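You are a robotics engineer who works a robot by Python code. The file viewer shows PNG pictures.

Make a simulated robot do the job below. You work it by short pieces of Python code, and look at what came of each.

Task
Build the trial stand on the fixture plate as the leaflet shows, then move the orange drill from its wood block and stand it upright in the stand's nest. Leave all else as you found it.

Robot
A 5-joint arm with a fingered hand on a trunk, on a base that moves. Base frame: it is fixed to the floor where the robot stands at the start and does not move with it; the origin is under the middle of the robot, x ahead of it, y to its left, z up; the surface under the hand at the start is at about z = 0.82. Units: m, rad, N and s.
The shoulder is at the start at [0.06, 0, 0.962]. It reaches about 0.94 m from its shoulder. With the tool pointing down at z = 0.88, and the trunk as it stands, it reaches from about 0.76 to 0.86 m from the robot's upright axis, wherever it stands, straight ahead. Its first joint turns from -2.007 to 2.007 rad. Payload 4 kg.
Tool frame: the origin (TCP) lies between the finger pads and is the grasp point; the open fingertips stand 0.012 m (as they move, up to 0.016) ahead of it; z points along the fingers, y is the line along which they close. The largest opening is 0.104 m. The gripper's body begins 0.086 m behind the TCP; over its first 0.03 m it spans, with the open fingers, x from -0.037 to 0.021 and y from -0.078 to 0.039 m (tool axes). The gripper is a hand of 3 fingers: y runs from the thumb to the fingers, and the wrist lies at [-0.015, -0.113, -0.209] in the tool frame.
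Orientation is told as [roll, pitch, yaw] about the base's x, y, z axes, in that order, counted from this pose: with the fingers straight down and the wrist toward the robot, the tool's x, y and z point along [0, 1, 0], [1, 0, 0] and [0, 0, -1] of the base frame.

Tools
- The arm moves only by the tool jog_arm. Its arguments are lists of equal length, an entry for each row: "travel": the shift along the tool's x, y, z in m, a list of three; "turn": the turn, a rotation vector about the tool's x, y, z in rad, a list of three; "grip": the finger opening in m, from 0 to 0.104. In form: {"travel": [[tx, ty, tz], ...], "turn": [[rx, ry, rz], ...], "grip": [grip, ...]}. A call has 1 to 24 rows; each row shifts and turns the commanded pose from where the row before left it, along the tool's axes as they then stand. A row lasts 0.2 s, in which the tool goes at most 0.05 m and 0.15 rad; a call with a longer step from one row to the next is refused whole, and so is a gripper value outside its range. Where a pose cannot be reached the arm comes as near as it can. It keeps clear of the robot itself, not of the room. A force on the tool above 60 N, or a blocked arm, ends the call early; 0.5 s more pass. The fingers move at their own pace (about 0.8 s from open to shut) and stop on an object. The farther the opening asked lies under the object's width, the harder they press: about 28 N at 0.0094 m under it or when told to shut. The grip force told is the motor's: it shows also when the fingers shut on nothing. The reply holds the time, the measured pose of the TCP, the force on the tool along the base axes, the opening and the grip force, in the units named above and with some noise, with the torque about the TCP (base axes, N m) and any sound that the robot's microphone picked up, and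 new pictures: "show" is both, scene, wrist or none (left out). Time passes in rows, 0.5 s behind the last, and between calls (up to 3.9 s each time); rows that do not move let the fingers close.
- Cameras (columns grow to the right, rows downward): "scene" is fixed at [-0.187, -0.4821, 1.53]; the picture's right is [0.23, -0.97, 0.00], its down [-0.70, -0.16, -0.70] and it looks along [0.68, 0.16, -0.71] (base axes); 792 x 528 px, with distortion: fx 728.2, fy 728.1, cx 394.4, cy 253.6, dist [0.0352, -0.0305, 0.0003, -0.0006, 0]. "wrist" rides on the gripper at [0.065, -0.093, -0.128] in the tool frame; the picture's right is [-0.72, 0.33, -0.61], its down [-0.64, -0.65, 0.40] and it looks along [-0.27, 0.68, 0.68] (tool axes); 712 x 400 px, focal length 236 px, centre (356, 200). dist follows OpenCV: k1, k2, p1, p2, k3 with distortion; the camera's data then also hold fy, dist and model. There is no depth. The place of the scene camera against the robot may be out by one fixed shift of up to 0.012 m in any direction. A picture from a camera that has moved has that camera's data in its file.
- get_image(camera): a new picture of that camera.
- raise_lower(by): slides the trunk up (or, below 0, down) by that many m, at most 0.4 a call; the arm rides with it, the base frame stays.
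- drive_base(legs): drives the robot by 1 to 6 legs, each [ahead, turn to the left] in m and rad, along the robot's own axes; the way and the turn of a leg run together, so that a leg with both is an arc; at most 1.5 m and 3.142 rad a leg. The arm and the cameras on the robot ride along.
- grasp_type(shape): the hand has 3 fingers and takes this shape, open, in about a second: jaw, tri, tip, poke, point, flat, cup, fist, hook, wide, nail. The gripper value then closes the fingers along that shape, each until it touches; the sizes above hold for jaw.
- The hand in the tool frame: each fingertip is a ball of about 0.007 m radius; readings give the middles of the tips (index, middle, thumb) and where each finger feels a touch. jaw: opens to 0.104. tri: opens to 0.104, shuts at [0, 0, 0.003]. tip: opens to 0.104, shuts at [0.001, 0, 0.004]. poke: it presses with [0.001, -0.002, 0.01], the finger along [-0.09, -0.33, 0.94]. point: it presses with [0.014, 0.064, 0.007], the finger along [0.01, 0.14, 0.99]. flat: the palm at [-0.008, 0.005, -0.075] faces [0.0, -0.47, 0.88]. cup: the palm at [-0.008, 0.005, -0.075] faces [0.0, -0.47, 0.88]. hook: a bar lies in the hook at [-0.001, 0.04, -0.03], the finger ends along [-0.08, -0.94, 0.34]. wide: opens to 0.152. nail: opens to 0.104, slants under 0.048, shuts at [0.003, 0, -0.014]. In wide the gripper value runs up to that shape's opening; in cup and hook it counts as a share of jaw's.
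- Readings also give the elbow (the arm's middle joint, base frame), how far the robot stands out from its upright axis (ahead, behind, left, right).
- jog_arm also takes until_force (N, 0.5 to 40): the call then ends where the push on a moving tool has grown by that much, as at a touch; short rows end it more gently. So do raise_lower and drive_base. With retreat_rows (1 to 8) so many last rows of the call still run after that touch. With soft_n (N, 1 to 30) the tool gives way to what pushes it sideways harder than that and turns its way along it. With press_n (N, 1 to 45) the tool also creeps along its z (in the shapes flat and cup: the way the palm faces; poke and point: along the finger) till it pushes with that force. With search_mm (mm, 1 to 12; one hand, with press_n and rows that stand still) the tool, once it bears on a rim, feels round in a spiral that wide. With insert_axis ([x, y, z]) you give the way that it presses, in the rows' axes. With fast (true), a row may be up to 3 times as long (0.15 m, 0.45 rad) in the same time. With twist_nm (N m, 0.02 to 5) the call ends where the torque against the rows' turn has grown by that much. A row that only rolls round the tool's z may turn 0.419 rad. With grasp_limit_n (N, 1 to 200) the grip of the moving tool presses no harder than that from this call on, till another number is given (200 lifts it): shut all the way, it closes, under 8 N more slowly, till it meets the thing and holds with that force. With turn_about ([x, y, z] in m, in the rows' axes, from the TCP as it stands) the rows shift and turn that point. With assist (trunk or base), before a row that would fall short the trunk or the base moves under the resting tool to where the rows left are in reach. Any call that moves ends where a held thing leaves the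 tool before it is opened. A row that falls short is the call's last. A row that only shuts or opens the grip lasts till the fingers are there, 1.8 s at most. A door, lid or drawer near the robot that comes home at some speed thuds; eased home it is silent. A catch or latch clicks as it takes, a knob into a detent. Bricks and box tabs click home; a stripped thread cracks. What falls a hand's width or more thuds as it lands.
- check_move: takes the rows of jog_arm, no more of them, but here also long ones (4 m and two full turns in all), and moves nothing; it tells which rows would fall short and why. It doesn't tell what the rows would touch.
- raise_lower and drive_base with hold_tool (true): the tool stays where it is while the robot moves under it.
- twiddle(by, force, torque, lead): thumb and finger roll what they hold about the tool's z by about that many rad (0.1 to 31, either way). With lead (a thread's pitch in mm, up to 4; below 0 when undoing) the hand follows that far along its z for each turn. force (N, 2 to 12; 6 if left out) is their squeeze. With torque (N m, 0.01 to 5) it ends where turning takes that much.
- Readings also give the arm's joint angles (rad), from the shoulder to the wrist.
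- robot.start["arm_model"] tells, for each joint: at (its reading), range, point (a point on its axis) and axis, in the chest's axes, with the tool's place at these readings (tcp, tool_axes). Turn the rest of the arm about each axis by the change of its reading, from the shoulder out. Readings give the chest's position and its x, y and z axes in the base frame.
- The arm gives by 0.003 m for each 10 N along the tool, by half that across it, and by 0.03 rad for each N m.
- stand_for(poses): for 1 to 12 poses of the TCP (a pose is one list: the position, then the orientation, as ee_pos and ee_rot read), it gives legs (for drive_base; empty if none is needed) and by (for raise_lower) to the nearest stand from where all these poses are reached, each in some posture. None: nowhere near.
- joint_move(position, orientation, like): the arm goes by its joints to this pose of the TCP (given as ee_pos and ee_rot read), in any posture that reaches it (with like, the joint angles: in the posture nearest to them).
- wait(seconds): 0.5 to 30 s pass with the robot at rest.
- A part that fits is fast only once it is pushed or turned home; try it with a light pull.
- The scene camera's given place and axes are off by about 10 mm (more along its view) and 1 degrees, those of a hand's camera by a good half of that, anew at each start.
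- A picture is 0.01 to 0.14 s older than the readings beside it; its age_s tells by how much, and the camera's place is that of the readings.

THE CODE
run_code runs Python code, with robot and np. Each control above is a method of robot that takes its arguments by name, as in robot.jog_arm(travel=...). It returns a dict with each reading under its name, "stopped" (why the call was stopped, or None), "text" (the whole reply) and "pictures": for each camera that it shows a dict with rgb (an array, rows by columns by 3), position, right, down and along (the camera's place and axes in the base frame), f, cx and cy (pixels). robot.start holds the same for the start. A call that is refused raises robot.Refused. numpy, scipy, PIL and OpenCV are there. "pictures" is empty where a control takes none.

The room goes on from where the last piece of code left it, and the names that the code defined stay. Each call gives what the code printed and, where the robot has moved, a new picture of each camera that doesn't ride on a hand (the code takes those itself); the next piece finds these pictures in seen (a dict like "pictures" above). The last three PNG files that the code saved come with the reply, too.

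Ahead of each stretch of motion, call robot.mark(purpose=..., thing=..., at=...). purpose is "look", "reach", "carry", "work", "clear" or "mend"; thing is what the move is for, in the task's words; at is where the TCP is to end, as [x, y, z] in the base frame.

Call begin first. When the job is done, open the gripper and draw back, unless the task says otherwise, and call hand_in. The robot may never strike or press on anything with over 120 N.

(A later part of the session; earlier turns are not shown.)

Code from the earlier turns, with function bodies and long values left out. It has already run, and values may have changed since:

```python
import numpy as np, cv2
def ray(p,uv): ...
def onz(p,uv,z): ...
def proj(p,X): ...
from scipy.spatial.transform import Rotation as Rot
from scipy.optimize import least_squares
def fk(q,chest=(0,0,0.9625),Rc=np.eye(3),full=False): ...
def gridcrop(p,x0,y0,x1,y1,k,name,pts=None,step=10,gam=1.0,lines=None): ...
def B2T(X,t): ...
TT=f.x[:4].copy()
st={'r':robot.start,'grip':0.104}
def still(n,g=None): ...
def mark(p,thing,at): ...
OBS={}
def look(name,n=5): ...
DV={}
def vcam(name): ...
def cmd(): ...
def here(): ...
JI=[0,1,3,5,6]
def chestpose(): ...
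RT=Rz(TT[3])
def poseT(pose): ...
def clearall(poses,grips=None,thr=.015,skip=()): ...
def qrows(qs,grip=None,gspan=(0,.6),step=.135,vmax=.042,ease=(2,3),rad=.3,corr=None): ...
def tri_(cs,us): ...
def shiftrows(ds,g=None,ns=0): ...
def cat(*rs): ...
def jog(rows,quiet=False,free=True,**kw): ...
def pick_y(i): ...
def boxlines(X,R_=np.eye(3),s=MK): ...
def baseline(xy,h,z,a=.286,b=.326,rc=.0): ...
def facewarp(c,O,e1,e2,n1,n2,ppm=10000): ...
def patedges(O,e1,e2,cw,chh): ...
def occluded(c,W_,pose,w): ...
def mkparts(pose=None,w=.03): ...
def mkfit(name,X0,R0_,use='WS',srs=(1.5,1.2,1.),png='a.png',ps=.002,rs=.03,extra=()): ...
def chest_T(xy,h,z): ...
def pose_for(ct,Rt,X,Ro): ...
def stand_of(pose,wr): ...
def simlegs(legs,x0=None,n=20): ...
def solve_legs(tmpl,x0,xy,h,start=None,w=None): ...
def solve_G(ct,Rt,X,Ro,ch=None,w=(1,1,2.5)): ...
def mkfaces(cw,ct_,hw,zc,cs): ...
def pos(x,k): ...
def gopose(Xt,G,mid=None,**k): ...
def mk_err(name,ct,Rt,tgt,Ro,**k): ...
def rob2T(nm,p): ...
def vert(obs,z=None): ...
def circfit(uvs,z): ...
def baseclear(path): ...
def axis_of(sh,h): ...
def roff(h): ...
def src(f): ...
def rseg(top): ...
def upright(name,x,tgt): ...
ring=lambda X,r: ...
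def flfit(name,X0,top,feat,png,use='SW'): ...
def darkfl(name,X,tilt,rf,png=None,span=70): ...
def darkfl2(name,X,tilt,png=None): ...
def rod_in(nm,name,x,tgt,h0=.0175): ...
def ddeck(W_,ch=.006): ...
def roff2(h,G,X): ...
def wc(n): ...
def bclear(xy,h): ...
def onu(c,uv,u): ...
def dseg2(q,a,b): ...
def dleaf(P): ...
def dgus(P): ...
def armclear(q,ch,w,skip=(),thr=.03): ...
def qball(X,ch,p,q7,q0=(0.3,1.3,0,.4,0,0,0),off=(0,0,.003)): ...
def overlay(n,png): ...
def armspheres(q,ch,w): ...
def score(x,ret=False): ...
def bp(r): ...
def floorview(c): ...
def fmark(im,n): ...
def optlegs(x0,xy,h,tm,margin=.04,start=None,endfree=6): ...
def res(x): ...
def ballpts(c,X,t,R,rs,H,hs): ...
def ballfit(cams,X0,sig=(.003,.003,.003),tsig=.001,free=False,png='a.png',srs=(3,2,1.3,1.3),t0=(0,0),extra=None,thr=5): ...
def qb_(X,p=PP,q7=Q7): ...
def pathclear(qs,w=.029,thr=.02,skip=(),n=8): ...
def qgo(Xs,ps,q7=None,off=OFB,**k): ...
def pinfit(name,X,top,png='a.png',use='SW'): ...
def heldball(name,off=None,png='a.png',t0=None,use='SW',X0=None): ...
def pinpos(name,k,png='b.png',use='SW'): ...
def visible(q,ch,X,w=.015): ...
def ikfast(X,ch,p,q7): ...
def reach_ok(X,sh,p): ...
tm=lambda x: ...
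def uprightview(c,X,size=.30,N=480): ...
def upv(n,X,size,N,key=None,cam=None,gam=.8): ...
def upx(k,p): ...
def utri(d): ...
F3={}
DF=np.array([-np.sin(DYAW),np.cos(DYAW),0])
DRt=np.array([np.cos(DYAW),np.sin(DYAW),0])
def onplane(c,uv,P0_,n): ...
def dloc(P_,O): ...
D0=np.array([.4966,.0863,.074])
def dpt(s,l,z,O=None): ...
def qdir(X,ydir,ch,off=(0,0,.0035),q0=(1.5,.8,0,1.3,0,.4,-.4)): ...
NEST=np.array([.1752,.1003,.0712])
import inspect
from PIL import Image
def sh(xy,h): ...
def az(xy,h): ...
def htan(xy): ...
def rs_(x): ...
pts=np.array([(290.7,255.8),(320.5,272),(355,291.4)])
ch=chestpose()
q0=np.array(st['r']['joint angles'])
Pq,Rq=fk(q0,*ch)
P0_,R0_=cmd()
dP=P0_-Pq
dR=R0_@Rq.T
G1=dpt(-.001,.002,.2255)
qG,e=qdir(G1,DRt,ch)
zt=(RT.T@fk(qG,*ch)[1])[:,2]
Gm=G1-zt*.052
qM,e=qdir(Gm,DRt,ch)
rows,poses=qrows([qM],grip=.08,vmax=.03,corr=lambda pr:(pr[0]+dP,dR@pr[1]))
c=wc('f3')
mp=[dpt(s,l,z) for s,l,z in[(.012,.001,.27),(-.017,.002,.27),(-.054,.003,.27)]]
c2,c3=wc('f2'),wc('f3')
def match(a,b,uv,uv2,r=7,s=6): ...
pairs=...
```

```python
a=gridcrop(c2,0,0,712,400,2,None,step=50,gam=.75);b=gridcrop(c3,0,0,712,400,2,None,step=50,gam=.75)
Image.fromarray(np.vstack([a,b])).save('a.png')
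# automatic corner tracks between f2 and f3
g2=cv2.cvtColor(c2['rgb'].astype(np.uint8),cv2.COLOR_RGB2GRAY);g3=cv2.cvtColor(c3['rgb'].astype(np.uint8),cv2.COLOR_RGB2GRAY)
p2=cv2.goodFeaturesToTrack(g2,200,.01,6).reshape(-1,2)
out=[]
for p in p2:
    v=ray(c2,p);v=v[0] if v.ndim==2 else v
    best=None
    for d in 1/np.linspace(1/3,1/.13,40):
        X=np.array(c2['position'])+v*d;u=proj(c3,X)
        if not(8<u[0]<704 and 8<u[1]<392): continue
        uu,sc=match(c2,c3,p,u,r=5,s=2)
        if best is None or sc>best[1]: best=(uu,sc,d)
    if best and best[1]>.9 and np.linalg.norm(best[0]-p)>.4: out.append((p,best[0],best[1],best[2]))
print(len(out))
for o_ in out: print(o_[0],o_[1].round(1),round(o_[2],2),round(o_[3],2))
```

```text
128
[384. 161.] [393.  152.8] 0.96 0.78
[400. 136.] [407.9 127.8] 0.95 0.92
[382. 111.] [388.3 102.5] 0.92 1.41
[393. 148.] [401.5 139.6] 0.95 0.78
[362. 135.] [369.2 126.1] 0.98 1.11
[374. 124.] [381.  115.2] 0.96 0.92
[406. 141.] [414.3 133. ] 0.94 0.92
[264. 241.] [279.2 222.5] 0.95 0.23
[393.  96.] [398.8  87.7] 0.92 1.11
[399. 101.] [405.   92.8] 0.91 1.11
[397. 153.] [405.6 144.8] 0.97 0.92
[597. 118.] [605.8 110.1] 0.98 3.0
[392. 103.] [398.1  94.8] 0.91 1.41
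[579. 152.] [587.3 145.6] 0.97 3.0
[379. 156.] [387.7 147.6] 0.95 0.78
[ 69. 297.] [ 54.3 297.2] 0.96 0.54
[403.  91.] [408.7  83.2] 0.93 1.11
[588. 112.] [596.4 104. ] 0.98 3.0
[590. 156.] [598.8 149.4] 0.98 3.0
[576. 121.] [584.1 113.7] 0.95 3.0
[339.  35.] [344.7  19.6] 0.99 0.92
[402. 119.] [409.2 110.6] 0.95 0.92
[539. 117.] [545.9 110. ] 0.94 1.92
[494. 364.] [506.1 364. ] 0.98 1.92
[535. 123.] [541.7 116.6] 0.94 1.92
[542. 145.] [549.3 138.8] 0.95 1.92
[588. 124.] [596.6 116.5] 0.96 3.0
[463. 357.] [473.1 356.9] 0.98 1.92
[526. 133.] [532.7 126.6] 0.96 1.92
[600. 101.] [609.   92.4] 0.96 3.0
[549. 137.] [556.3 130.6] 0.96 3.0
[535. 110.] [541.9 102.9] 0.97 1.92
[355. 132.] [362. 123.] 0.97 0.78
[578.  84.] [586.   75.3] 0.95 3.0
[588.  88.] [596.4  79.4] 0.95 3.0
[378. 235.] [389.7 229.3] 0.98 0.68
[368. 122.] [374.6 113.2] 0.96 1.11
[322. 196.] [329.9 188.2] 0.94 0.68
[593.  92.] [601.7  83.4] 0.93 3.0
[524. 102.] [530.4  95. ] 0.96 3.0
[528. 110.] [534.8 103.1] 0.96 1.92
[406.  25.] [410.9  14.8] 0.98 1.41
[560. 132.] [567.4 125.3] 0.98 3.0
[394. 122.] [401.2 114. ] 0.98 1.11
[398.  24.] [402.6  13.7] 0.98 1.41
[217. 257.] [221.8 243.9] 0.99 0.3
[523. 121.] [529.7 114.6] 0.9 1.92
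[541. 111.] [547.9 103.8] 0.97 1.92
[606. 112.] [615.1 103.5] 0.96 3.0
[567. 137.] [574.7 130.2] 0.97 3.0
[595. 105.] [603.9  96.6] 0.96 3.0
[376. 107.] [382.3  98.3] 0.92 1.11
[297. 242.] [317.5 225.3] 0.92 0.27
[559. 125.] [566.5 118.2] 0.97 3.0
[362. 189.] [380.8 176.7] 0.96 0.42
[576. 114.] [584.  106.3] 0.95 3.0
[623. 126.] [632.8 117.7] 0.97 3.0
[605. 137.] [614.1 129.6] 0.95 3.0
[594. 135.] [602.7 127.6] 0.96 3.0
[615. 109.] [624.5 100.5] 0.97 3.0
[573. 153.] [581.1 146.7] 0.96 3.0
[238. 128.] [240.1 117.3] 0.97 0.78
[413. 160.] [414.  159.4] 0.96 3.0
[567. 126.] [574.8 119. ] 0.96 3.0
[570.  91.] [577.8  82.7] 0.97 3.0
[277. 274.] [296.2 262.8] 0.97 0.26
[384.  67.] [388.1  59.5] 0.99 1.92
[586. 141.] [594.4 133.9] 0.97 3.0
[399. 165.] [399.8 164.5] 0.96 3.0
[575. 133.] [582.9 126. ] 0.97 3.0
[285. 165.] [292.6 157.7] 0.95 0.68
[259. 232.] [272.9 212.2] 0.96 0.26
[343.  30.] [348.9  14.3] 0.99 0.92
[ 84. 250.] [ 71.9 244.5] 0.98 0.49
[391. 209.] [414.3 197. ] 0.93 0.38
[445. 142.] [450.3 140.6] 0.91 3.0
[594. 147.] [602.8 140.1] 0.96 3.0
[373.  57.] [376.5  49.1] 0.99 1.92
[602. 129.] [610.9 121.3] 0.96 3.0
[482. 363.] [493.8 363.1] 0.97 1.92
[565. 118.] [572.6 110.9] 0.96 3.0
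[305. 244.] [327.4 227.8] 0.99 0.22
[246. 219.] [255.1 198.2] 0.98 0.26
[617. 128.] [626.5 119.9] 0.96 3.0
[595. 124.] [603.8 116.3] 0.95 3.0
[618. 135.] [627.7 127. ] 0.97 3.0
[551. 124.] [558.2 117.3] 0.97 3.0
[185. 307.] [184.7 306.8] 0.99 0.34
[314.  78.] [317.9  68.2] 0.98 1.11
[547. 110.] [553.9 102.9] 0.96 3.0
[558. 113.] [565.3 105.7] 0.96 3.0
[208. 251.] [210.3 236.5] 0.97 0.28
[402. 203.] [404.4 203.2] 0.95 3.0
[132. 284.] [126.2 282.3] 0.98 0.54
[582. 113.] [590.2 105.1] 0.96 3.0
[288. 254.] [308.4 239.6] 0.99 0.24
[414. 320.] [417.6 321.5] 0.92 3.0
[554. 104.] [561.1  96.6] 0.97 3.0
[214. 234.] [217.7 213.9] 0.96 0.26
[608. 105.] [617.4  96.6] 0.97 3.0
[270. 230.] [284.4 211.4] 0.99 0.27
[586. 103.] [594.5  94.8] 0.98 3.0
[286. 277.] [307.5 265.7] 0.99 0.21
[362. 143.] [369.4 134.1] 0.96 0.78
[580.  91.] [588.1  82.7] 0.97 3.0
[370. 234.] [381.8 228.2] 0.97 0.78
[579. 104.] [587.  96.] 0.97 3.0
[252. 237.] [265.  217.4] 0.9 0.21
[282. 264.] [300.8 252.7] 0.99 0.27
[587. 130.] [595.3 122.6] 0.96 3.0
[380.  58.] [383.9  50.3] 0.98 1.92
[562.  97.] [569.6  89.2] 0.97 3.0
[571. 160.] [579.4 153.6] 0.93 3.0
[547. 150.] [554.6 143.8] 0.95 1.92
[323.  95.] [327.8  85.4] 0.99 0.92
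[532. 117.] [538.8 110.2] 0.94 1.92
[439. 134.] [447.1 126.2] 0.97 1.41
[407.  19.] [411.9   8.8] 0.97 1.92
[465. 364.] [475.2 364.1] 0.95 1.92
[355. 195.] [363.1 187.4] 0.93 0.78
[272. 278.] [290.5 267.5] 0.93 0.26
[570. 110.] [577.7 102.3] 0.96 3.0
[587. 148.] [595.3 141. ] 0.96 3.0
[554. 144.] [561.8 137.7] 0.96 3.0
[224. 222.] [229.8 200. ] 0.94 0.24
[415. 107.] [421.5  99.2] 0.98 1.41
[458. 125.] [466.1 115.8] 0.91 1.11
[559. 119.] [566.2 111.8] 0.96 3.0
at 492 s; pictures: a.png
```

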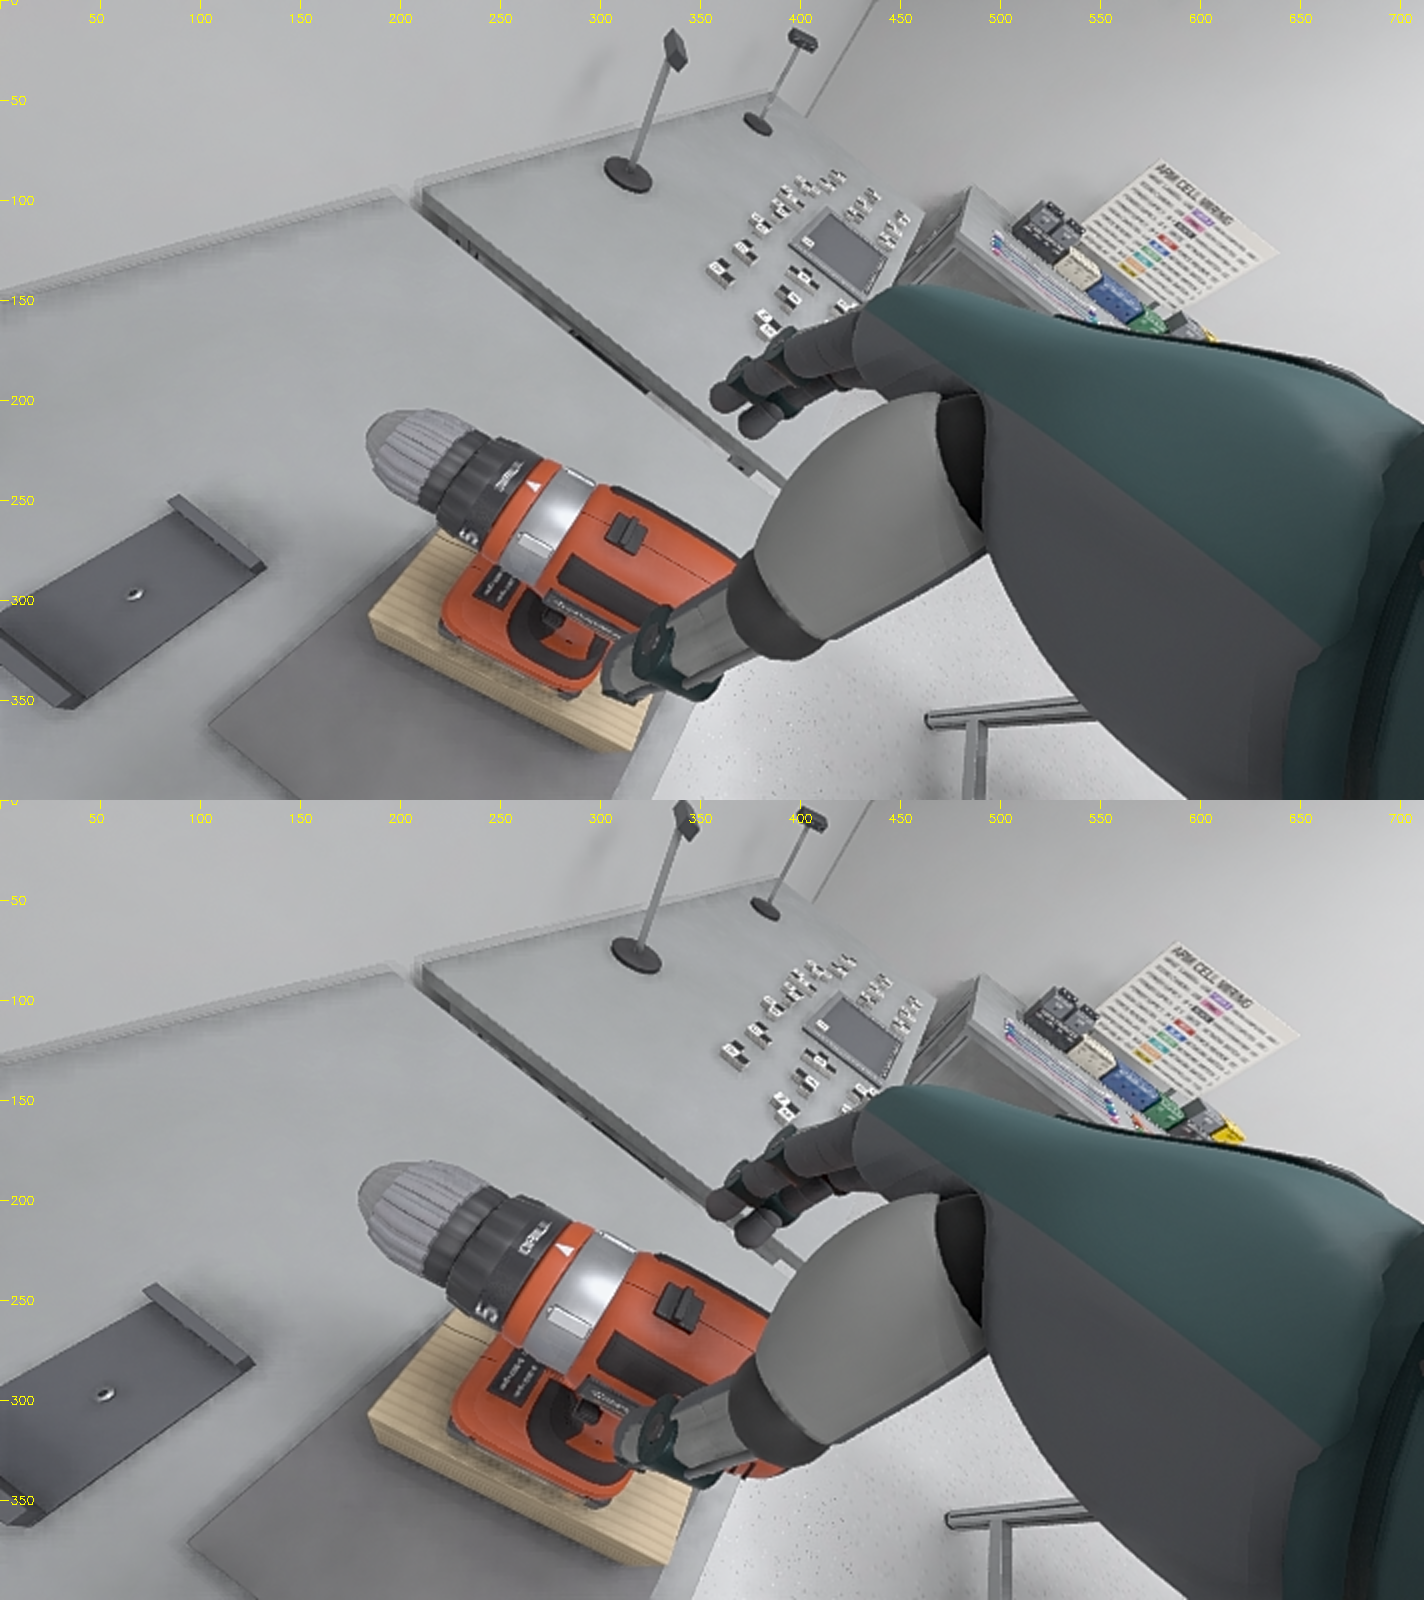

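```python
def r1(c,u):
    v=ray(c,np.atleast_2d(u));return v/np.linalg.norm(v,axis=1,keepdims=True)
UA=np.array([o_[0] for o_ in out]);UB=np.array([o_[1] for o_ in out]);mv=np.linalg.norm(UA-UB,axis=1)>5.5;UA,UB=UA[mv],UB[mv]
kn=[((463,357),(473.1,356.9),-.84),((184,307),(183.5,306.7),.074),((315.5,375),(333.8,381.7),.074),((314,78),(317.9,68.2),-.015),((380,58),(383.9,50.3),-.015),((132,284),(126.2,282.3),-.004),((69,297),(54.3,297.2),-.01)]
def cams(x):
    DV['f3']=np.r_[x[:3],x[3:6]];return wc('f2'),wc('f3')
def res(x):
    a,b=cams(x);va,vb=r1(a,UA),r1(b,UB);B_=np.array(b['position'])-a['position'];n=np.cross(va,B_);n/=np.linalg.norm(n,axis=1,keepdims=True)
    r=[(n*vb).sum(1)*236/.3,x[:3]/.0006,x[3:]/.005]
    for p,q_,z in kn: r.append((proj(b,onz(a,np.array(p,float),z))-q_)/.4)
    return np.concatenate(r)
f=least_squares(res,np.zeros(6),loss='soft_l1',x_scale=.001);print(f.x.round(4),np.abs(f.fun).mean(),f.fun[-14:].round(1))
a,b=cams(f.x)
def tri2(a,b,p,q_):
    o1,o2=np.array(a['position']),np.array(b['position']);v1,v2=r1(a,p)[0],r1(b,q_)[0];tt=np.linalg.lstsq(np.c_[v1,-v2],o2-o1,rcond=None)[0];X1,X2=o1+v1*tt[0],o2+v2*tt[1];return (X1+X2)/2,np.linalg.norm(X1-X2)
for p,q_ in pairs[:6]+[((264,241),(279.2,222.5)),((288,254),(308.4,239.6)),((305,244),(327.4,227.8)),((286,277),(307.5,265.7))]:
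    X,g=tri2(a,b,p,q_);print(p,'s,l,z',round((X-D0)@DF*1000,1),round((X-D0)@DRt*1000,1),round(X[2]*1000,1),'gap',round(g*1000,1))
print(B2T(vcam('f3')[1][0],TT))
```

```text
[-0.0004 -0.0007  0.0004  0.0017 -0.0008 -0.    ] 0.596061310371258 [ 0.6 -0.1  0.9  0.1  0.1  1.4 -0.3  0.2 -0.3 -0.1 -0.6 -0.5 -0.2 -0.2]
(290.7, 255.8) s,l,z 12.1 1.5 268.5 gap 0.4
(320.5, 272) s,l,z -17.0 0.6 273.4 gap 0.6
(235.5, 282.5) s,l,z 55.1 0.7 120.2 gap 2.9
(266.6, 242.7) s,l,z 35.8 1.7 266.0 gap 0.6
(286, 276.3) s,l,z 6.0 -13.0 261.6 gap 0.4
(305, 242.6) s,l,z 6.9 22.1 263.4 gap 1.1
(264, 241) s,l,z 38.2 1.8 266.0 gap 0.1
(288, 254) s,l,z 14.6 5.8 259.5 gap 0.4
(305, 244) s,l,z 6.6 22.1 261.5 gap 0.1
(286, 277) s,l,z 5.7 -14.3 263.6 gap 0.3
[0.5016 0.0715 0.2795]
at 492 s; pictures: none, as the robot has not moved
```

```python
ch=chestpose();q0=np.array(st['r']['joint angles']);Pq,Rq=fk(q0,*ch);P0_,R0_=cmd();dP=P0_-Pq;dR=R0_@Rq.T
print(dP,Rot.from_matrix(dR).as_rotvec())
G1=dpt(-.001,.0012,.2265)
qG,e=qdir(G1-(RT.T@dP),DRt,ch)
rows,poses=qrows([qG],grip=.074,gspan=(.5,1),vmax=.025,corr=lambda pr:(pr[0]+dP,dR@pr[1]))
print(len(poses),clearall(poses,rows['grip'],thr=.012))
r=jog(rows,until_force=3)
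look('f4',5);DV['f4']=np.zeros(6)
c=wc('f4');print(here(),RT.T@cmd()[1],r['fingertips'])
gridcrop(c,120,100,440,400,4,'a.png',step=20,gam=.75,pts=proj(c,np.array(mp)));
```

```text
[ 0.001 -0.     0.   ] [0.     0.0013 0.0031]
4 {'t-dbody': (6.6, 2), 'i-dbody': (9.2, 3), 'm-dbody': (11.0, 2)}
t 494.4 stop None T [0.4983 0.0835 0.2291] tilt [ 0.263 -0.002] F [0.7, 0.6, 0.0] w 0.0759 0.1
    meas-plan [ 0.3 -1.2 -1. ] [-0.003 -0.    -0.001]
[0.4983 0.0837 0.2292] [[-0.1424  0.9891 -0.0372]
 [ 0.955   0.1471  0.2574]
 [ 0.2601  0.0011 -0.9656]] [[0.0086, 0.0436, 0.004], [-0.0082, 0.0444, 0.0043], [0.0002, -0.0458, 0.0023]]
at 494 s; pictures: scene, a.png
```

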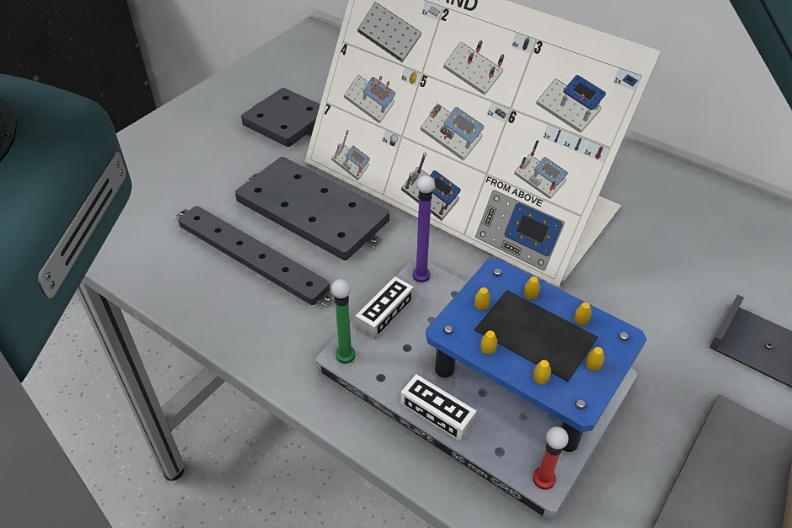

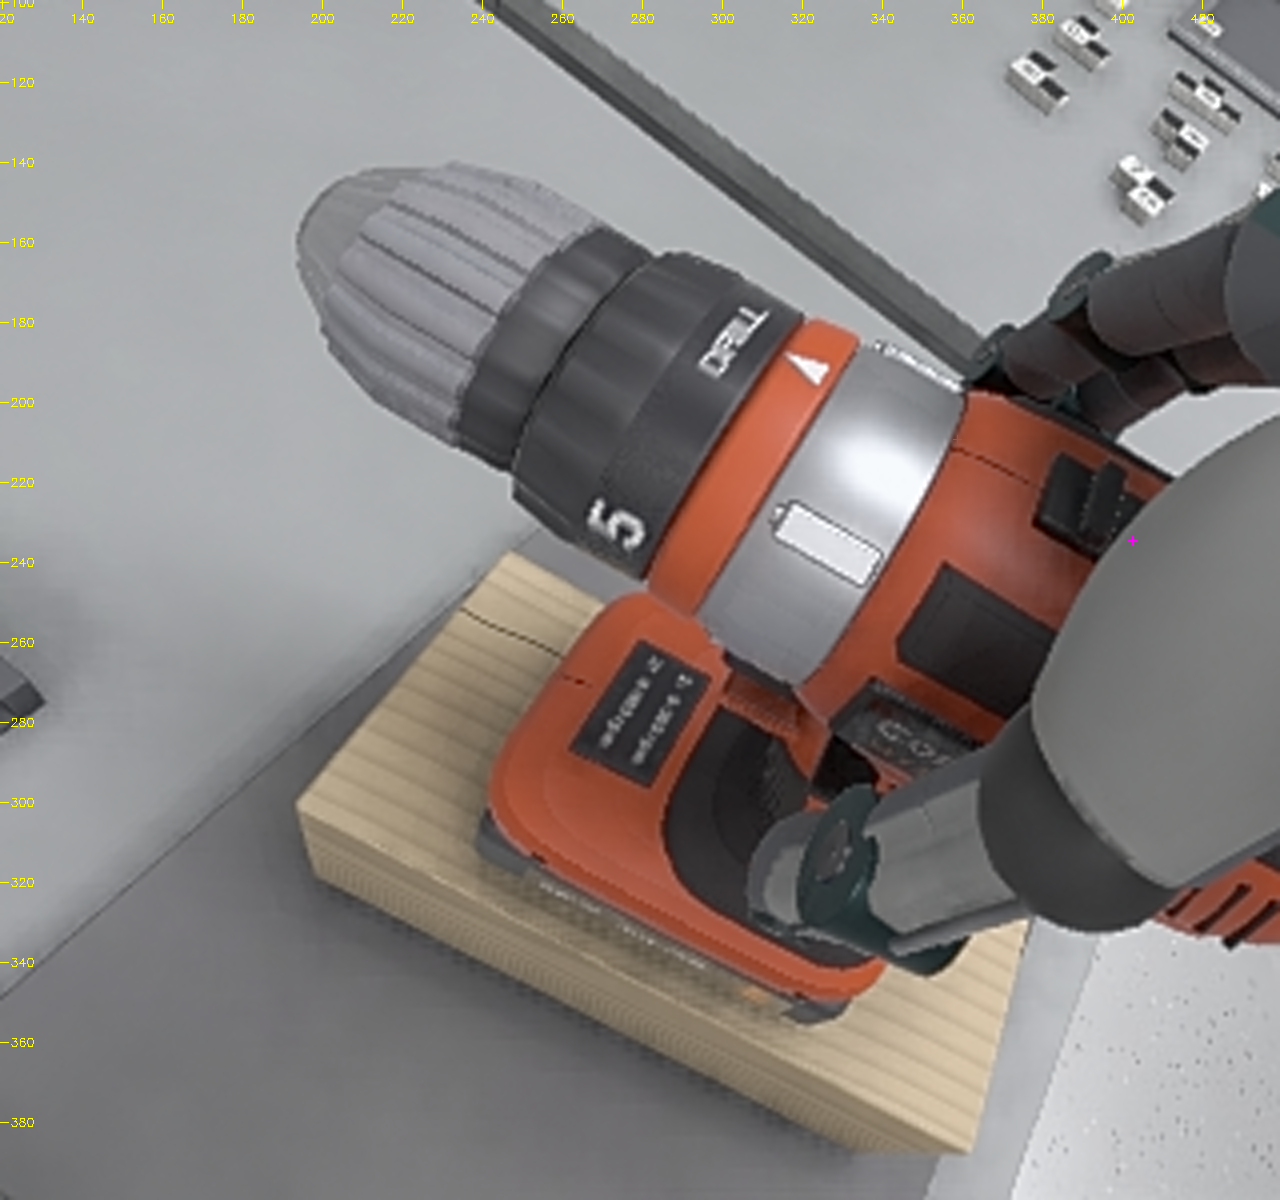

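```python
c3=wc('f3');c4=wc('f4')
for nm,p,q_ in [('seam',(312,240),(357.5,211.7)),('sw',(293.5,305),(331,291.5)),('lab tl',(295,287),(337.5,269)),('lab bl',(287.5,297),(326.5,281.5)),('strip',(307.2,265),(355.5,240.3)),('blk',(183.3,306.5),(193.6,300.3)),('blk2',(333.8,381.7),(362,387.3))]:
    X,g=tri2(c3,c4,p,q_);print(nm,'s,l,z',round((X-D0)@DF*1000,1),round((X-D0)@DRt*1000,1),round(X[2]*1000,1),'gap',round(g*1000,1))
X,Rm=poseT(cmd())
for tpp in st['r']['fingertips']:
    W_=X+Rm@np.array(tpp);print(round((W_-D0)@DF*1000,1),round((W_-D0)@DRt*1000,1),round(W_[2]*1000,1))
a=gridcrop(c3,260,260,340,340,8,None,step=10,gam=.55);b=gridcrop(c4,295,250,375,330,8,None,step=10,gam=.55)
Image.fromarray(np.hstack([a,b])).save('a.png')
```

```text
seam s,l,z 11.8 3.1 265.6 gap 0.8
sw s,l,z -1.8 -28.0 224.4 gap 0.9
lab tl s,l,z 5.0 -24.5 247.1 gap 0.3
lab bl s,l,z 5.6 -29.1 236.3 gap 0.2
strip s,l,z 6.2 -15.0 265.8 gap 0.6
blk s,l,z 88.1 -44.2 95.5 gap 0.8
blk2 s,l,z -105.7 -37.4 72.7 gap 0.1
6.6 44.9 227.6
-9.5 45.7 222.9
-2.2 -44.5 226.9
at 494 s; pictures: a.png
```

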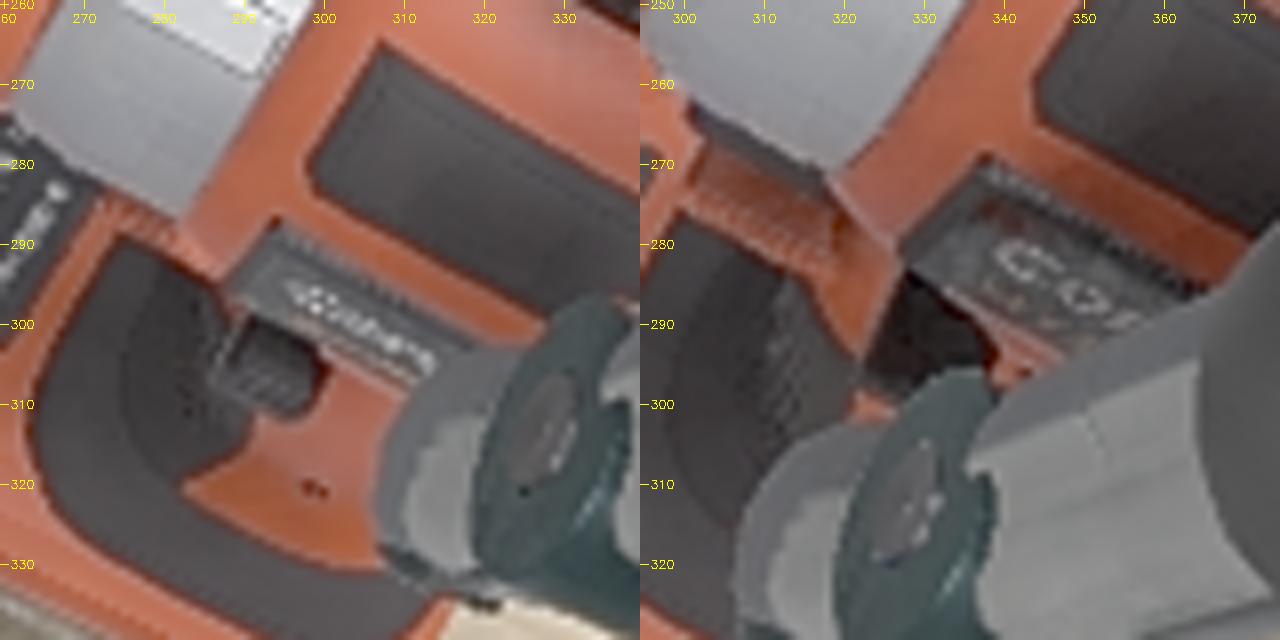

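```python
P_=np.array([F3['sw'],F3['lbl'],F3['ltl'],F3['guard']])+DRt*.0012
print(proj(c3,P_),proj(c4,P_))
for nm,p,q_ in [('sw corner',(286,306.5),(322.5,298.5))]:
    X,g=tri2(c3,c4,p,q_);print(nm,'s,l,z',round((X-D0)@DF*1000,1),round((X-D0)@DRt*1000,1),round(X[2]*1000,1),'gap',round(g*1000,1))
a=gridcrop(c3,260,260,340,340,8,None,step=10,gam=.55,pts=proj(c3,P_));b=gridcrop(c4,295,250,375,330,8,None,step=10,gam=.55,pts=proj(c4,P_))
Image.fromarray(np.hstack([a,b])).save('a.png')
# best side views of the drill
sc=[]
for n,o_ in OBS.items():
    try: c=wc(n)
    except Exception: continue
    d=F3['sw']-np.array(c['position']);u=proj(c,F3['sw'])
    if d@np.array(c['along'])>0 and 20<u[0]<690 and 20<u[1]<380: sc.append((round(np.linalg.norm(d),3),n,u.round(0),round(np.degrees(np.arcsin(-d[2]/np.linalg.norm(d))))))
print(sorted(sc,key=lambda x:x[0])[:25])
```

```text
[[291.3035 310.6977]
 [287.5695 295.7303]
 [294.0936 286.5986]
 [272.1927 285.4181]] [[326.2614 301.0367]
 [324.8474 281.1771]
 [336.3867 267.9478]
 [298.1896 273.2345]]
sw corner s,l,z 1.1 -30.8 218.3 gap 2.1
[(np.float64(0.171), 'f4', array([326., 303.]), 67), (np.float64(0.217), 'f3', array([291., 312.]), 74), (np.float64(0.261), 'm7', array([ 64., 267.]), -2), (np.float64(0.264), 'f1', array([269., 314.]), 77), (np.float64(0.266), 'f0', array([269., 314.]), 77), (np.float64(0.266), 'f0b', array([269., 314.]), 77), (np.float64(0.266), 'f2', array([274., 313.]), 76), (np.float64(0.314), 'e0', array([512., 214.]), 12), (np.float64(0.314), 'e1', array([513., 213.]), 12), (np.float64(0.334), 'y3bi0', array([645., 269.]), -1), (np.float64(0.335), 'p4d', array([668., 257.]), -2), (np.float64(0.335), 'y3b', array([615., 272.]), 2), (np.float64(0.343), 'p3c', array([558., 140.]), -4), (np.float64(0.343), 'e4', array([534.,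  98.]), -1), (np.float64(0.344), 'e2', array([518., 108.]), 2), (np.float64(0.344), 'e3', array([524., 104.]), 1), (np.float64(0.345), 'p3d', array([588., 125.]), -8), (np.float64(0.345), 'rd3', array([527.,  89.]), -2), (np.float64(0.346), 'rd5', array([529.,  82.]), -4), (np.float64(0.347), 'rd4', array([525.,  84.]), -3), (np.float64(0.347), 'rd6', array([527.,  82.]), -4), (np.float64(0.348), 'rd7', array([543.,  71.]), -6), (np.float64(0.361), 'y1bh1', array([688., 361.]), 0), (np.float64(0.363), 'y1bh0', array([679., 360.]), 1), (np.float64(0.373), 'y5b', array([597., 242.]), 2)]
at 494 s; pictures: a.png
```

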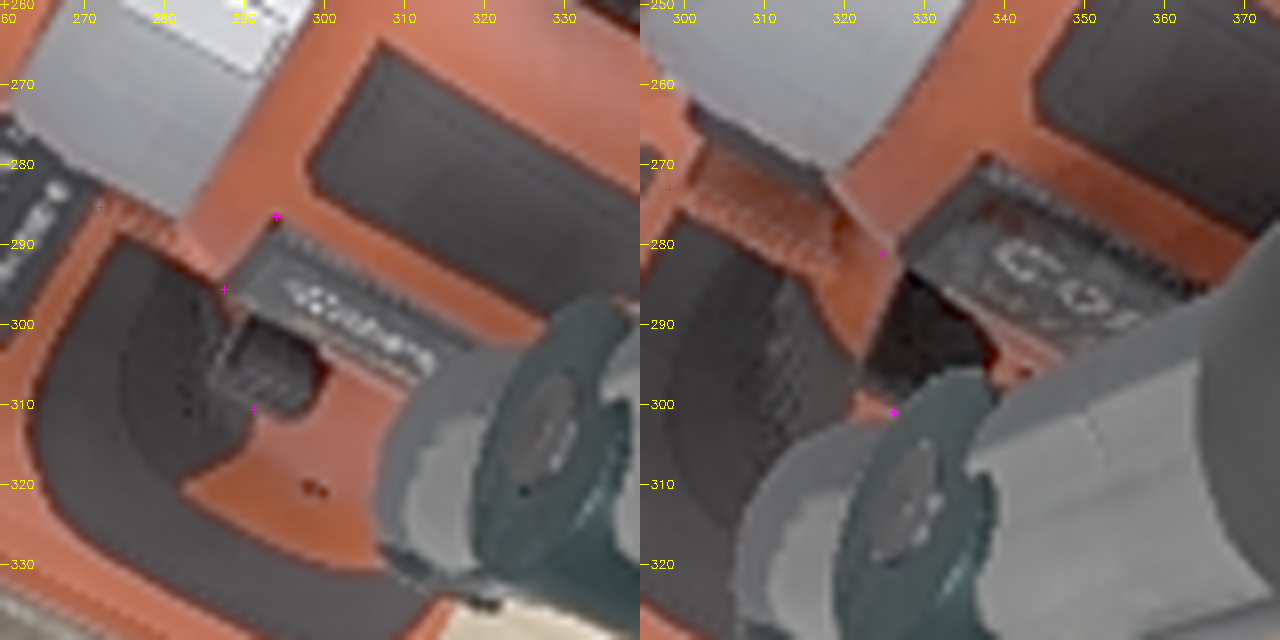

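```python
r=jog(cat(still(1,.062),still(1,0.),still(3,0.)),grasp_limit_n=6,free=False)
print(r['text'])
look('f5',5);DV['f5']=np.zeros(6)
c=wc('f5')
gridcrop(c,120,100,440,400,4,'a.png',step=20,gam=.75,pts=proj(c,np.array(mp)));
```

```text
t 497.4 stop None T [0.4991 0.0836 0.229 ] tilt [ 0.263 -0.002] F [0.5, -1.8, 1.1] w 0.0484 6.0
    mean force: [-0.15, -0.71, -0.04]
    touch: [[0.0078, 0.0254, 0.0034], [-0.0095, 0.0271, 0.0027], [-0.0006, -0.0257, 0.0024]]
    meas-plan [ 0.8 -0.1 -0.1] [-0.001 -0.    -0.001]
time_s: 497.4
ee_pos: [0.1633, -0.7984, 1.0715]
ee_rot: [0.264, 0.0, -1.819]
wrist_force: [0.5, -1.8, 1.1]
mean force: [-0.15, -0.71, -0.04]
ft_torque: [0.0, -0.01, 0.0]
gripper_width: 0.0484
grip_force: 6.0
shape: tri
fingertips: [[0.0078, 0.0318, 0.004], [-0.0095, 0.0324, 0.0042], [-0.0006, -0.0325, 0.0031]]
touch: [[0.0078, 0.0254, 0.0034], [-0.0095, 0.0271, 0.0027], [-0.0006, -0.0257, 0.0024]]
joint angles: [1.592, 0.977, 0.0, 1.44, 0.0, 0.031, 0.419]
elbow: [0.1023, -0.4074, 1.514]
joints allow a turn about the tool's z of: [0.0, 0.0]
trunk travel left (down, up): [-0.866, 0.124]
robot x, y, heading: [0.0205, -0.1155, 0.099]
stands out: [0.286, 0.286, 0.326, 0.755]
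chest position: [0.0179, -0.1135, 1.3531]
chest axes: [[0.9946, 0.1033, 0.0], [-0.1033, 0.9946, 0.0004], [0.0, -0.0004, 1.0]]
at 497 s; pictures: scene, a.png
```

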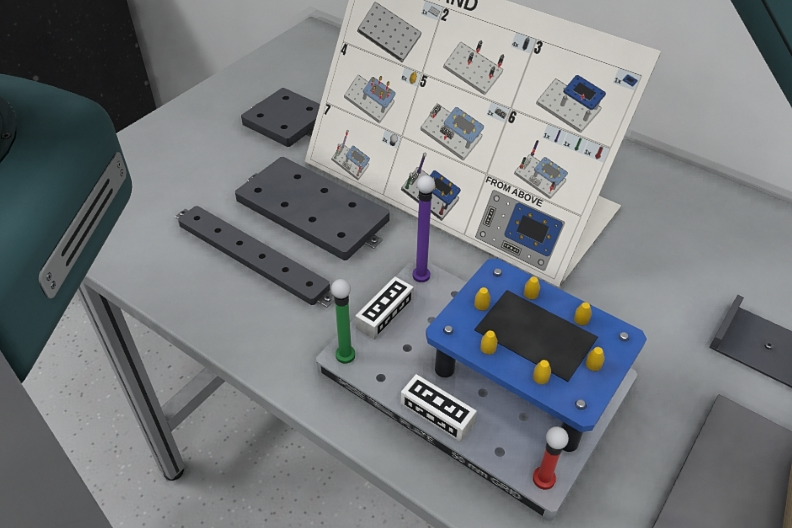

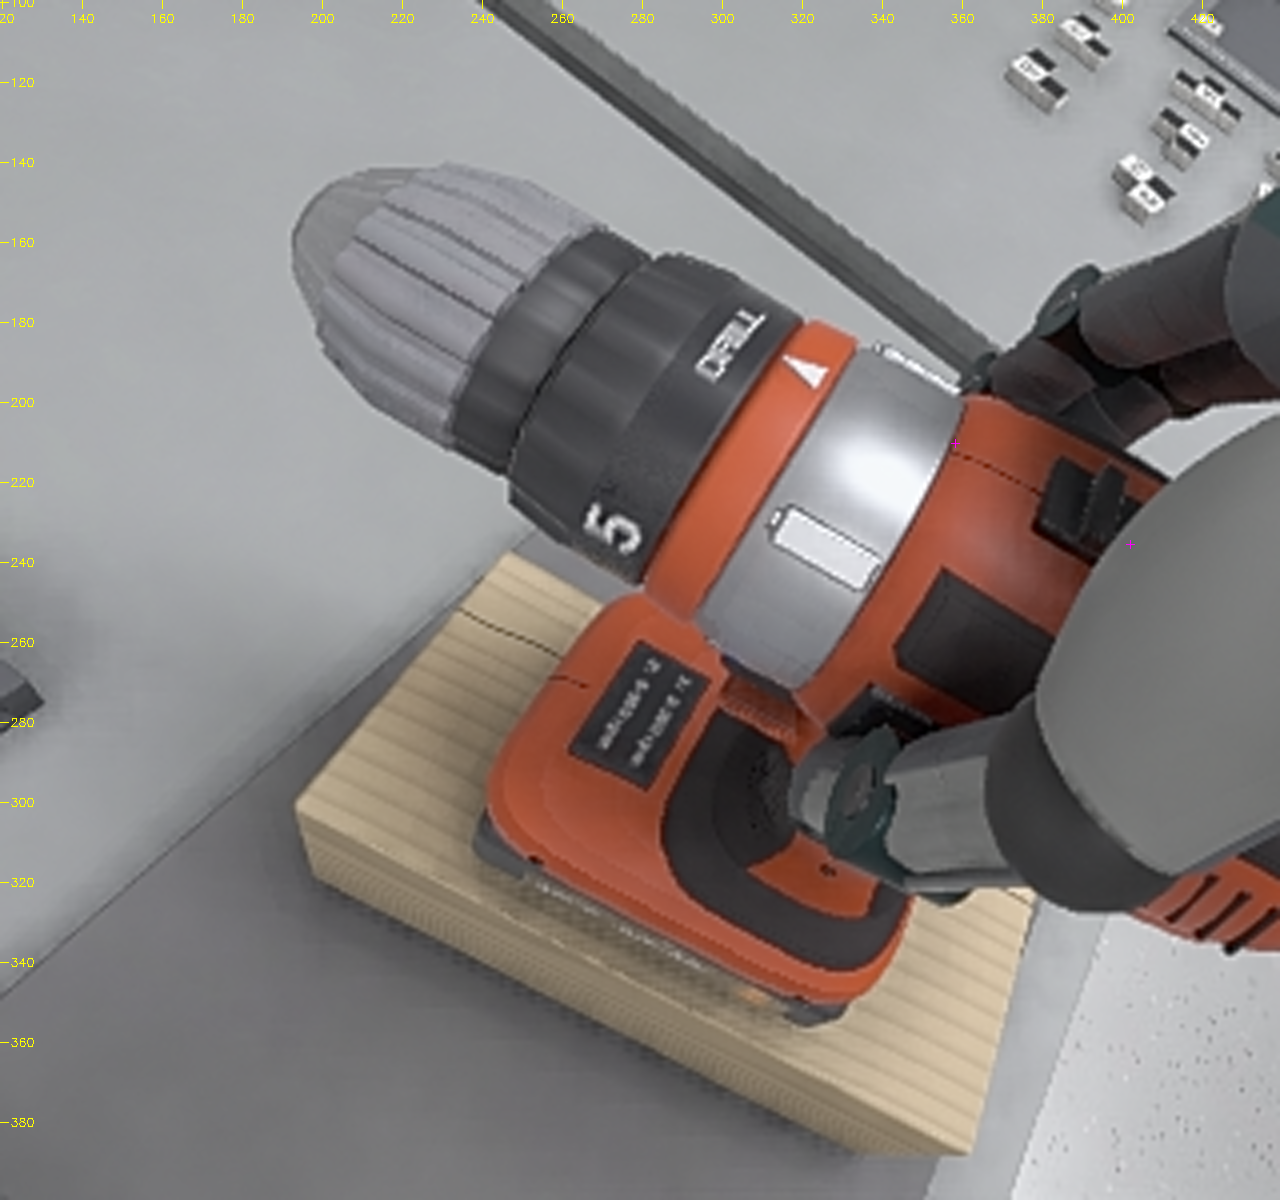

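```python
mark('carry','orange drill',NEST+np.array([0,0,.155]))
rows=cat(still(3,0.),shiftrows([[0,0,.001],[0,0,.003],[0,0,.0055],[0,0,.008],[0,0,.009]],g=0.),still(3,0.))
r=jog(rows,grasp_limit_n=200,free=False)
print(r['text'])
look('f6',5);DV['f6']=np.zeros(6)
c=wc('f6')
a=gridcrop(wc('f5'),160,120,440,400,3,None,step=20,gam=.75);b=gridcrop(c,160,120,440,400,3,None,step=20,gam=.75)
Image.fromarray(np.hstack([a,b])).save('a.png')
```

```text
t 500.6 stop None T [0.4967 0.084  0.2391] tilt [ 0.262 -0.001] F [-0.6, 0.8, -10.1] w 0.0409 28.4
    mean force: [0.01, 0.13, -8.85]
    touch: [[0.0092, 0.0258, 0.0029], [-0.0081, 0.0276, 0.0026], [-0.001, -0.0262, 0.0034]]
    meas-plan [-1.6  0.4  0.9] [ 0.     0.001 -0.001]
time_s: 500.6
ee_pos: [0.1649, -0.7964, 1.0824]
ee_rot: [0.262, 0.0, -1.819]
wrist_force: [-0.6, 0.8, -10.1]
mean force: [0.01, 0.13, -8.85]
ft_torque: [0.01, 0.01, -0.01]
gripper_width: 0.0409
grip_force: 28.4
shape: tri
fingertips: [[0.0091, 0.0301, 0.0046], [-0.0079, 0.0311, 0.0047], [-0.0005, -0.0311, 0.0026]]
touch: [[0.0092, 0.0258, 0.0029], [-0.0081, 0.0276, 0.0026], [-0.001, -0.0262, 0.0034]]
joint angles: [1.592, 0.953, 0.0, 1.454, 0.0, 0.042, 0.419]
elbow: [0.1028, -0.4038, 1.5178]
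joints allow a turn about the tool's z of: [0.0, 0.0]
trunk travel left (down, up): [-0.866, 0.124]
robot x, y, heading: [0.0205, -0.1155, 0.099]
stands out: [0.286, 0.286, 0.326, 0.753]
chest position: [0.0192, -0.1132, 1.3528]
chest axes: [[0.9946, 0.1033, 0.0], [-0.1033, 0.9946, 0.0008], [0.0001, -0.0008, 1.0]]
at 501 s; pictures: scene, a.png
```

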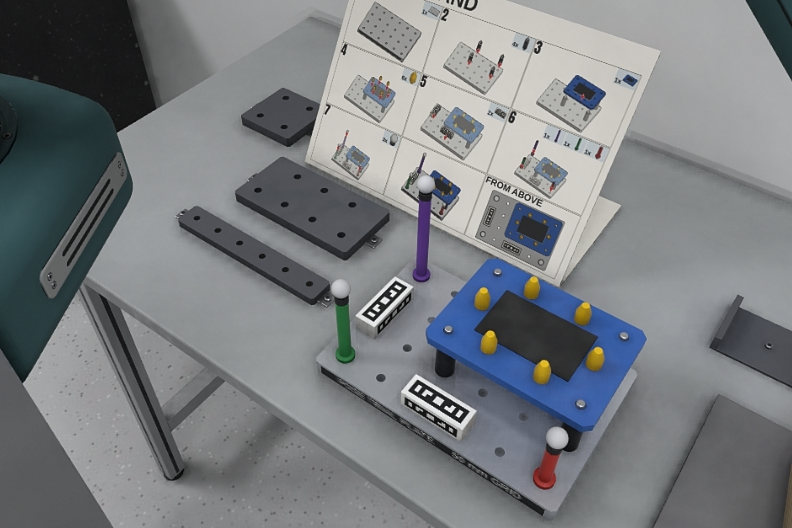

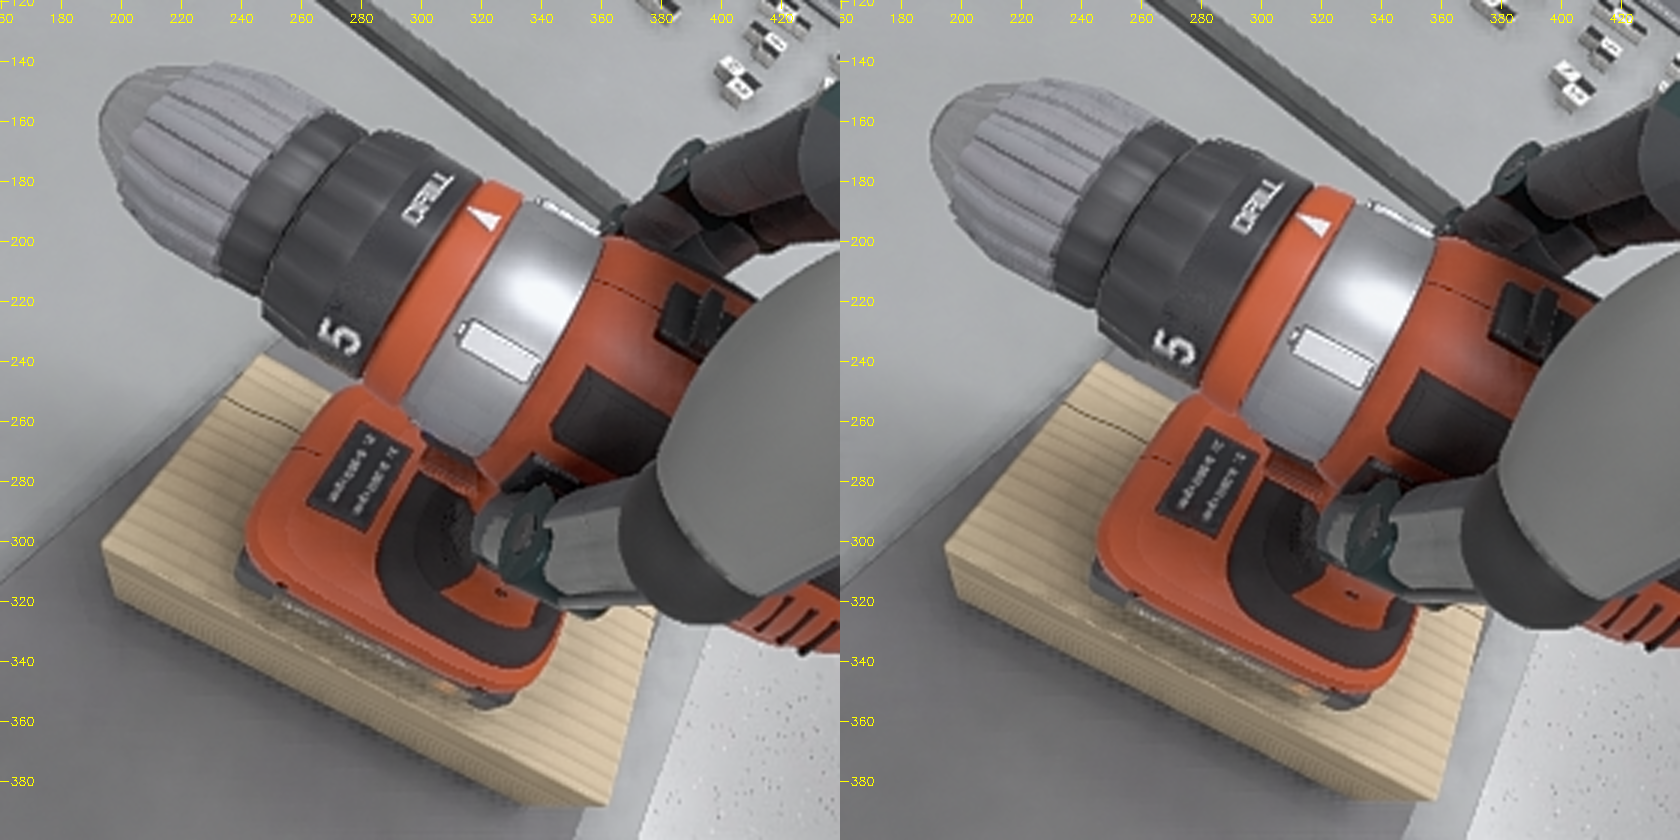

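```python
c5=wc('f5')
def oncyl(c,uv,rad,l0=.0012,z0=.2395):
    o=np.array(c['position']);v=r1(c,uv)[0];a=np.array([(o-D0)@DRt-l0,o[2]-z0]);b=np.array([v@DRt,v[2]])
    t=(-(a@b)-np.sqrt((a@b)**2-(b@b)*(a@a-rad**2)))/(b@b);return o+v*t
FT=[((321.5,192.5),'c',.026),((273,232),'c',.026),((302,186),'c',.026),((314,229),'c',.027),((336,243),'c',.027),((211,157),'c',.018),((236,188),'c',.0195),((355.5,242),'c',.029),((345,263),'c',.029),((384,215),'c',.034),((379,229),'c',.033),
    ((279,261),'z',.122),((263,286),'z',.122),((281,295),'z',.122),((285,275),'z',.122),((253,314.5),'z',.106),((319,349),'z',.106),((326.5,317),'z',.14),((306.5,317),'z',.135),((261,269.5),'z',.118),((240,311),'z',.09),((325,353),'z',.09),((423,325),'c',.028)]
DX=np.array([oncyl(c5,u,v) if k=='c' else onz(c5,np.array(u,float),v) for u,k,v in FT]);DU=np.array([u for u,_,_ in FT],float)
X5,R5=poseT(vcam('f5')[1])
DXt=(DX-X5)@R5                      # drill features in the tool frame at the grasp
Dl=dpt(0,.0008,.074)
def track(name,x0=np.zeros(6),show=None):
    c=wc(name);X,Rm=poseT(vcam(name)[1]);x=np.array(x0)
    f_=lambda x:proj(c,X+(Rot.from_rotvec(x[3:]).apply(DXt)+x[:3])@Rm.T)
    for s in(7,3):
        g=f_(x);M=[match(c5,c,a,b,r=6,s=s) for a,b in zip(DU,g)];U=np.array([m[0] for m in M]);w=np.array([m[1]>.8 for m in M])
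        f=least_squares(lambda x:np.r_[((f_(x)-U)[w]).ravel()/.4,x[:3]/.003,x[3:]/.1],x,loss='soft_l1',x_scale=.001);x=f.x
    e=np.linalg.norm(f_(x)-U,axis=1)
    Rd=Rm@Rot.from_rotvec(x[3:]).as_matrix()@R5.T;Od=X+Rm@(Rot.from_rotvec(x[3:]).apply((Dl-X5)@R5)+x[:3])
    fw=Rd@DF;up=Rd[:,2]
    print(name,'in hand mm',(x[:3]*1000).round(1),'deg',np.degrees(x[3:]).round(2),'n',w.sum(),'err',np.median(e[w]).round(2),'| foot',Od.round(4),'yaw',round(np.degrees(np.arctan2(-fw[0],fw[1])),2),'nose up',round(np.degrees(np.arcsin(fw[2])),2),'right up',round(np.degrees(np.arcsin((Rd@DRt)[2])),2))
    return x,Od,Rd
x6,Od,Rd=track('f6')
```

```text
f6 in hand mm [-0.2 -0.4  0. ] deg [-0.24 -1.77 -1.1 ] n 22 err 0.21 | foot [0.4966 0.0819 0.0839] yaw 9.29 nose up -1.84 right up 0.47
at 501 s; pictures: none, as the robot has not moved
```

```python
st['load']=True
def inhand(x):
    Rx=Rot.from_rotvec(x[3:]).as_matrix();return Rx@((Dl-X5)@R5)+x[:3],Rx@R5.T     # foot in tool frame; drill rotation = Rm@this
def qdrill(foot,ch,x,corr=lambda p:p,q0=None,yaw=None,wy=0):
    ft,Rh=inhand(x);q0=np.array(st['r']['joint angles']) if q0 is None else q0
    def full(y): q=np.zeros(7);q[JI]=y;return q
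    def state(y):
        X,Rm=poseT(corr(fk(full(y),*ch)));Rd=Rm@Rh;fw=Rd@DF;return X+Rm@ft,Rd[:,2],np.degrees(np.arctan2(-fw[0],fw[1]))
    def res(y):
        F_,up,yw=state(y);return np.r_[(F_-foot)*10,up[:2],0 if yaw is None else wy*np.radians(yw-yaw)]
    f=least_squares(res,q0[JI]);return full(f.x),state(f.x)
ch=chestpose();q0=np.array(st['r']['joint angles']);Pq,Rq=fk(q0,*ch);P0_,R0_=cmd();dP=P0_-Pq;dR=R0_@Rq.T;corr=lambda pr:(pr[0]+dP,dR@pr[1])
print(dP,Rot.from_matrix(dR).as_rotvec())
qL,sL=qdrill(np.array([.4966,.0855,.121]),ch,x6,corr);print(qL,sL)
rows,poses=qrows([qL],vmax=.012,step=.02,corr=corr);print(len(poses),B2T(poses[-1][0],TT))
r=jog(cat(rows,still(2)));print(r['touch'])
look('f7',5);DV['f7']=np.zeros(6);x7,Od,Rd=track('f7',x6)
gridcrop(wc('f7'),0,0,712,400,2,'a.png',step=50,gam=.75);
```

```text
[-0.0005 -0.0015 -0.0009] [ 0.0005 -0.0008  0.0009]
[1.5952 0.8752 0.     1.4799 0.     0.0914 0.4697] (array([0.4966, 0.0855, 0.121 ]), array([-0., -0.,  1.]), np.float64(6.919000715975285))
6 [0.4986 0.0828 0.2761]
t 502.3 stop None T [0.4974 0.0845 0.2763] tilt [0.29  0.009] F [-0.6, -0.5, -8.5] w 0.0409 28.1
    mean force: [0.01, 0.14, -8.67]
    touch: [[0.0083, 0.026, 0.0027], [-0.0077, 0.0255, 0.0031], [0.0014, -0.0264, 0.0033]]
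    meas-plan [-1.4  1.9  0.3] [0.003 0.005 0.005]
[[0.0083, 0.026, 0.0027], [-0.0077, 0.0255, 0.0031], [0.0014, -0.0264, 0.0033]]
f7 in hand mm [ 0.5 -0.6  0.1] deg [-0.44 -2.03  0.49] n 21 err 0.16 | foot [0.4944 0.0863 0.1214] yaw 5.59 nose up -0.53 right up -0.33
at 502 s; pictures: scene, a.png
```

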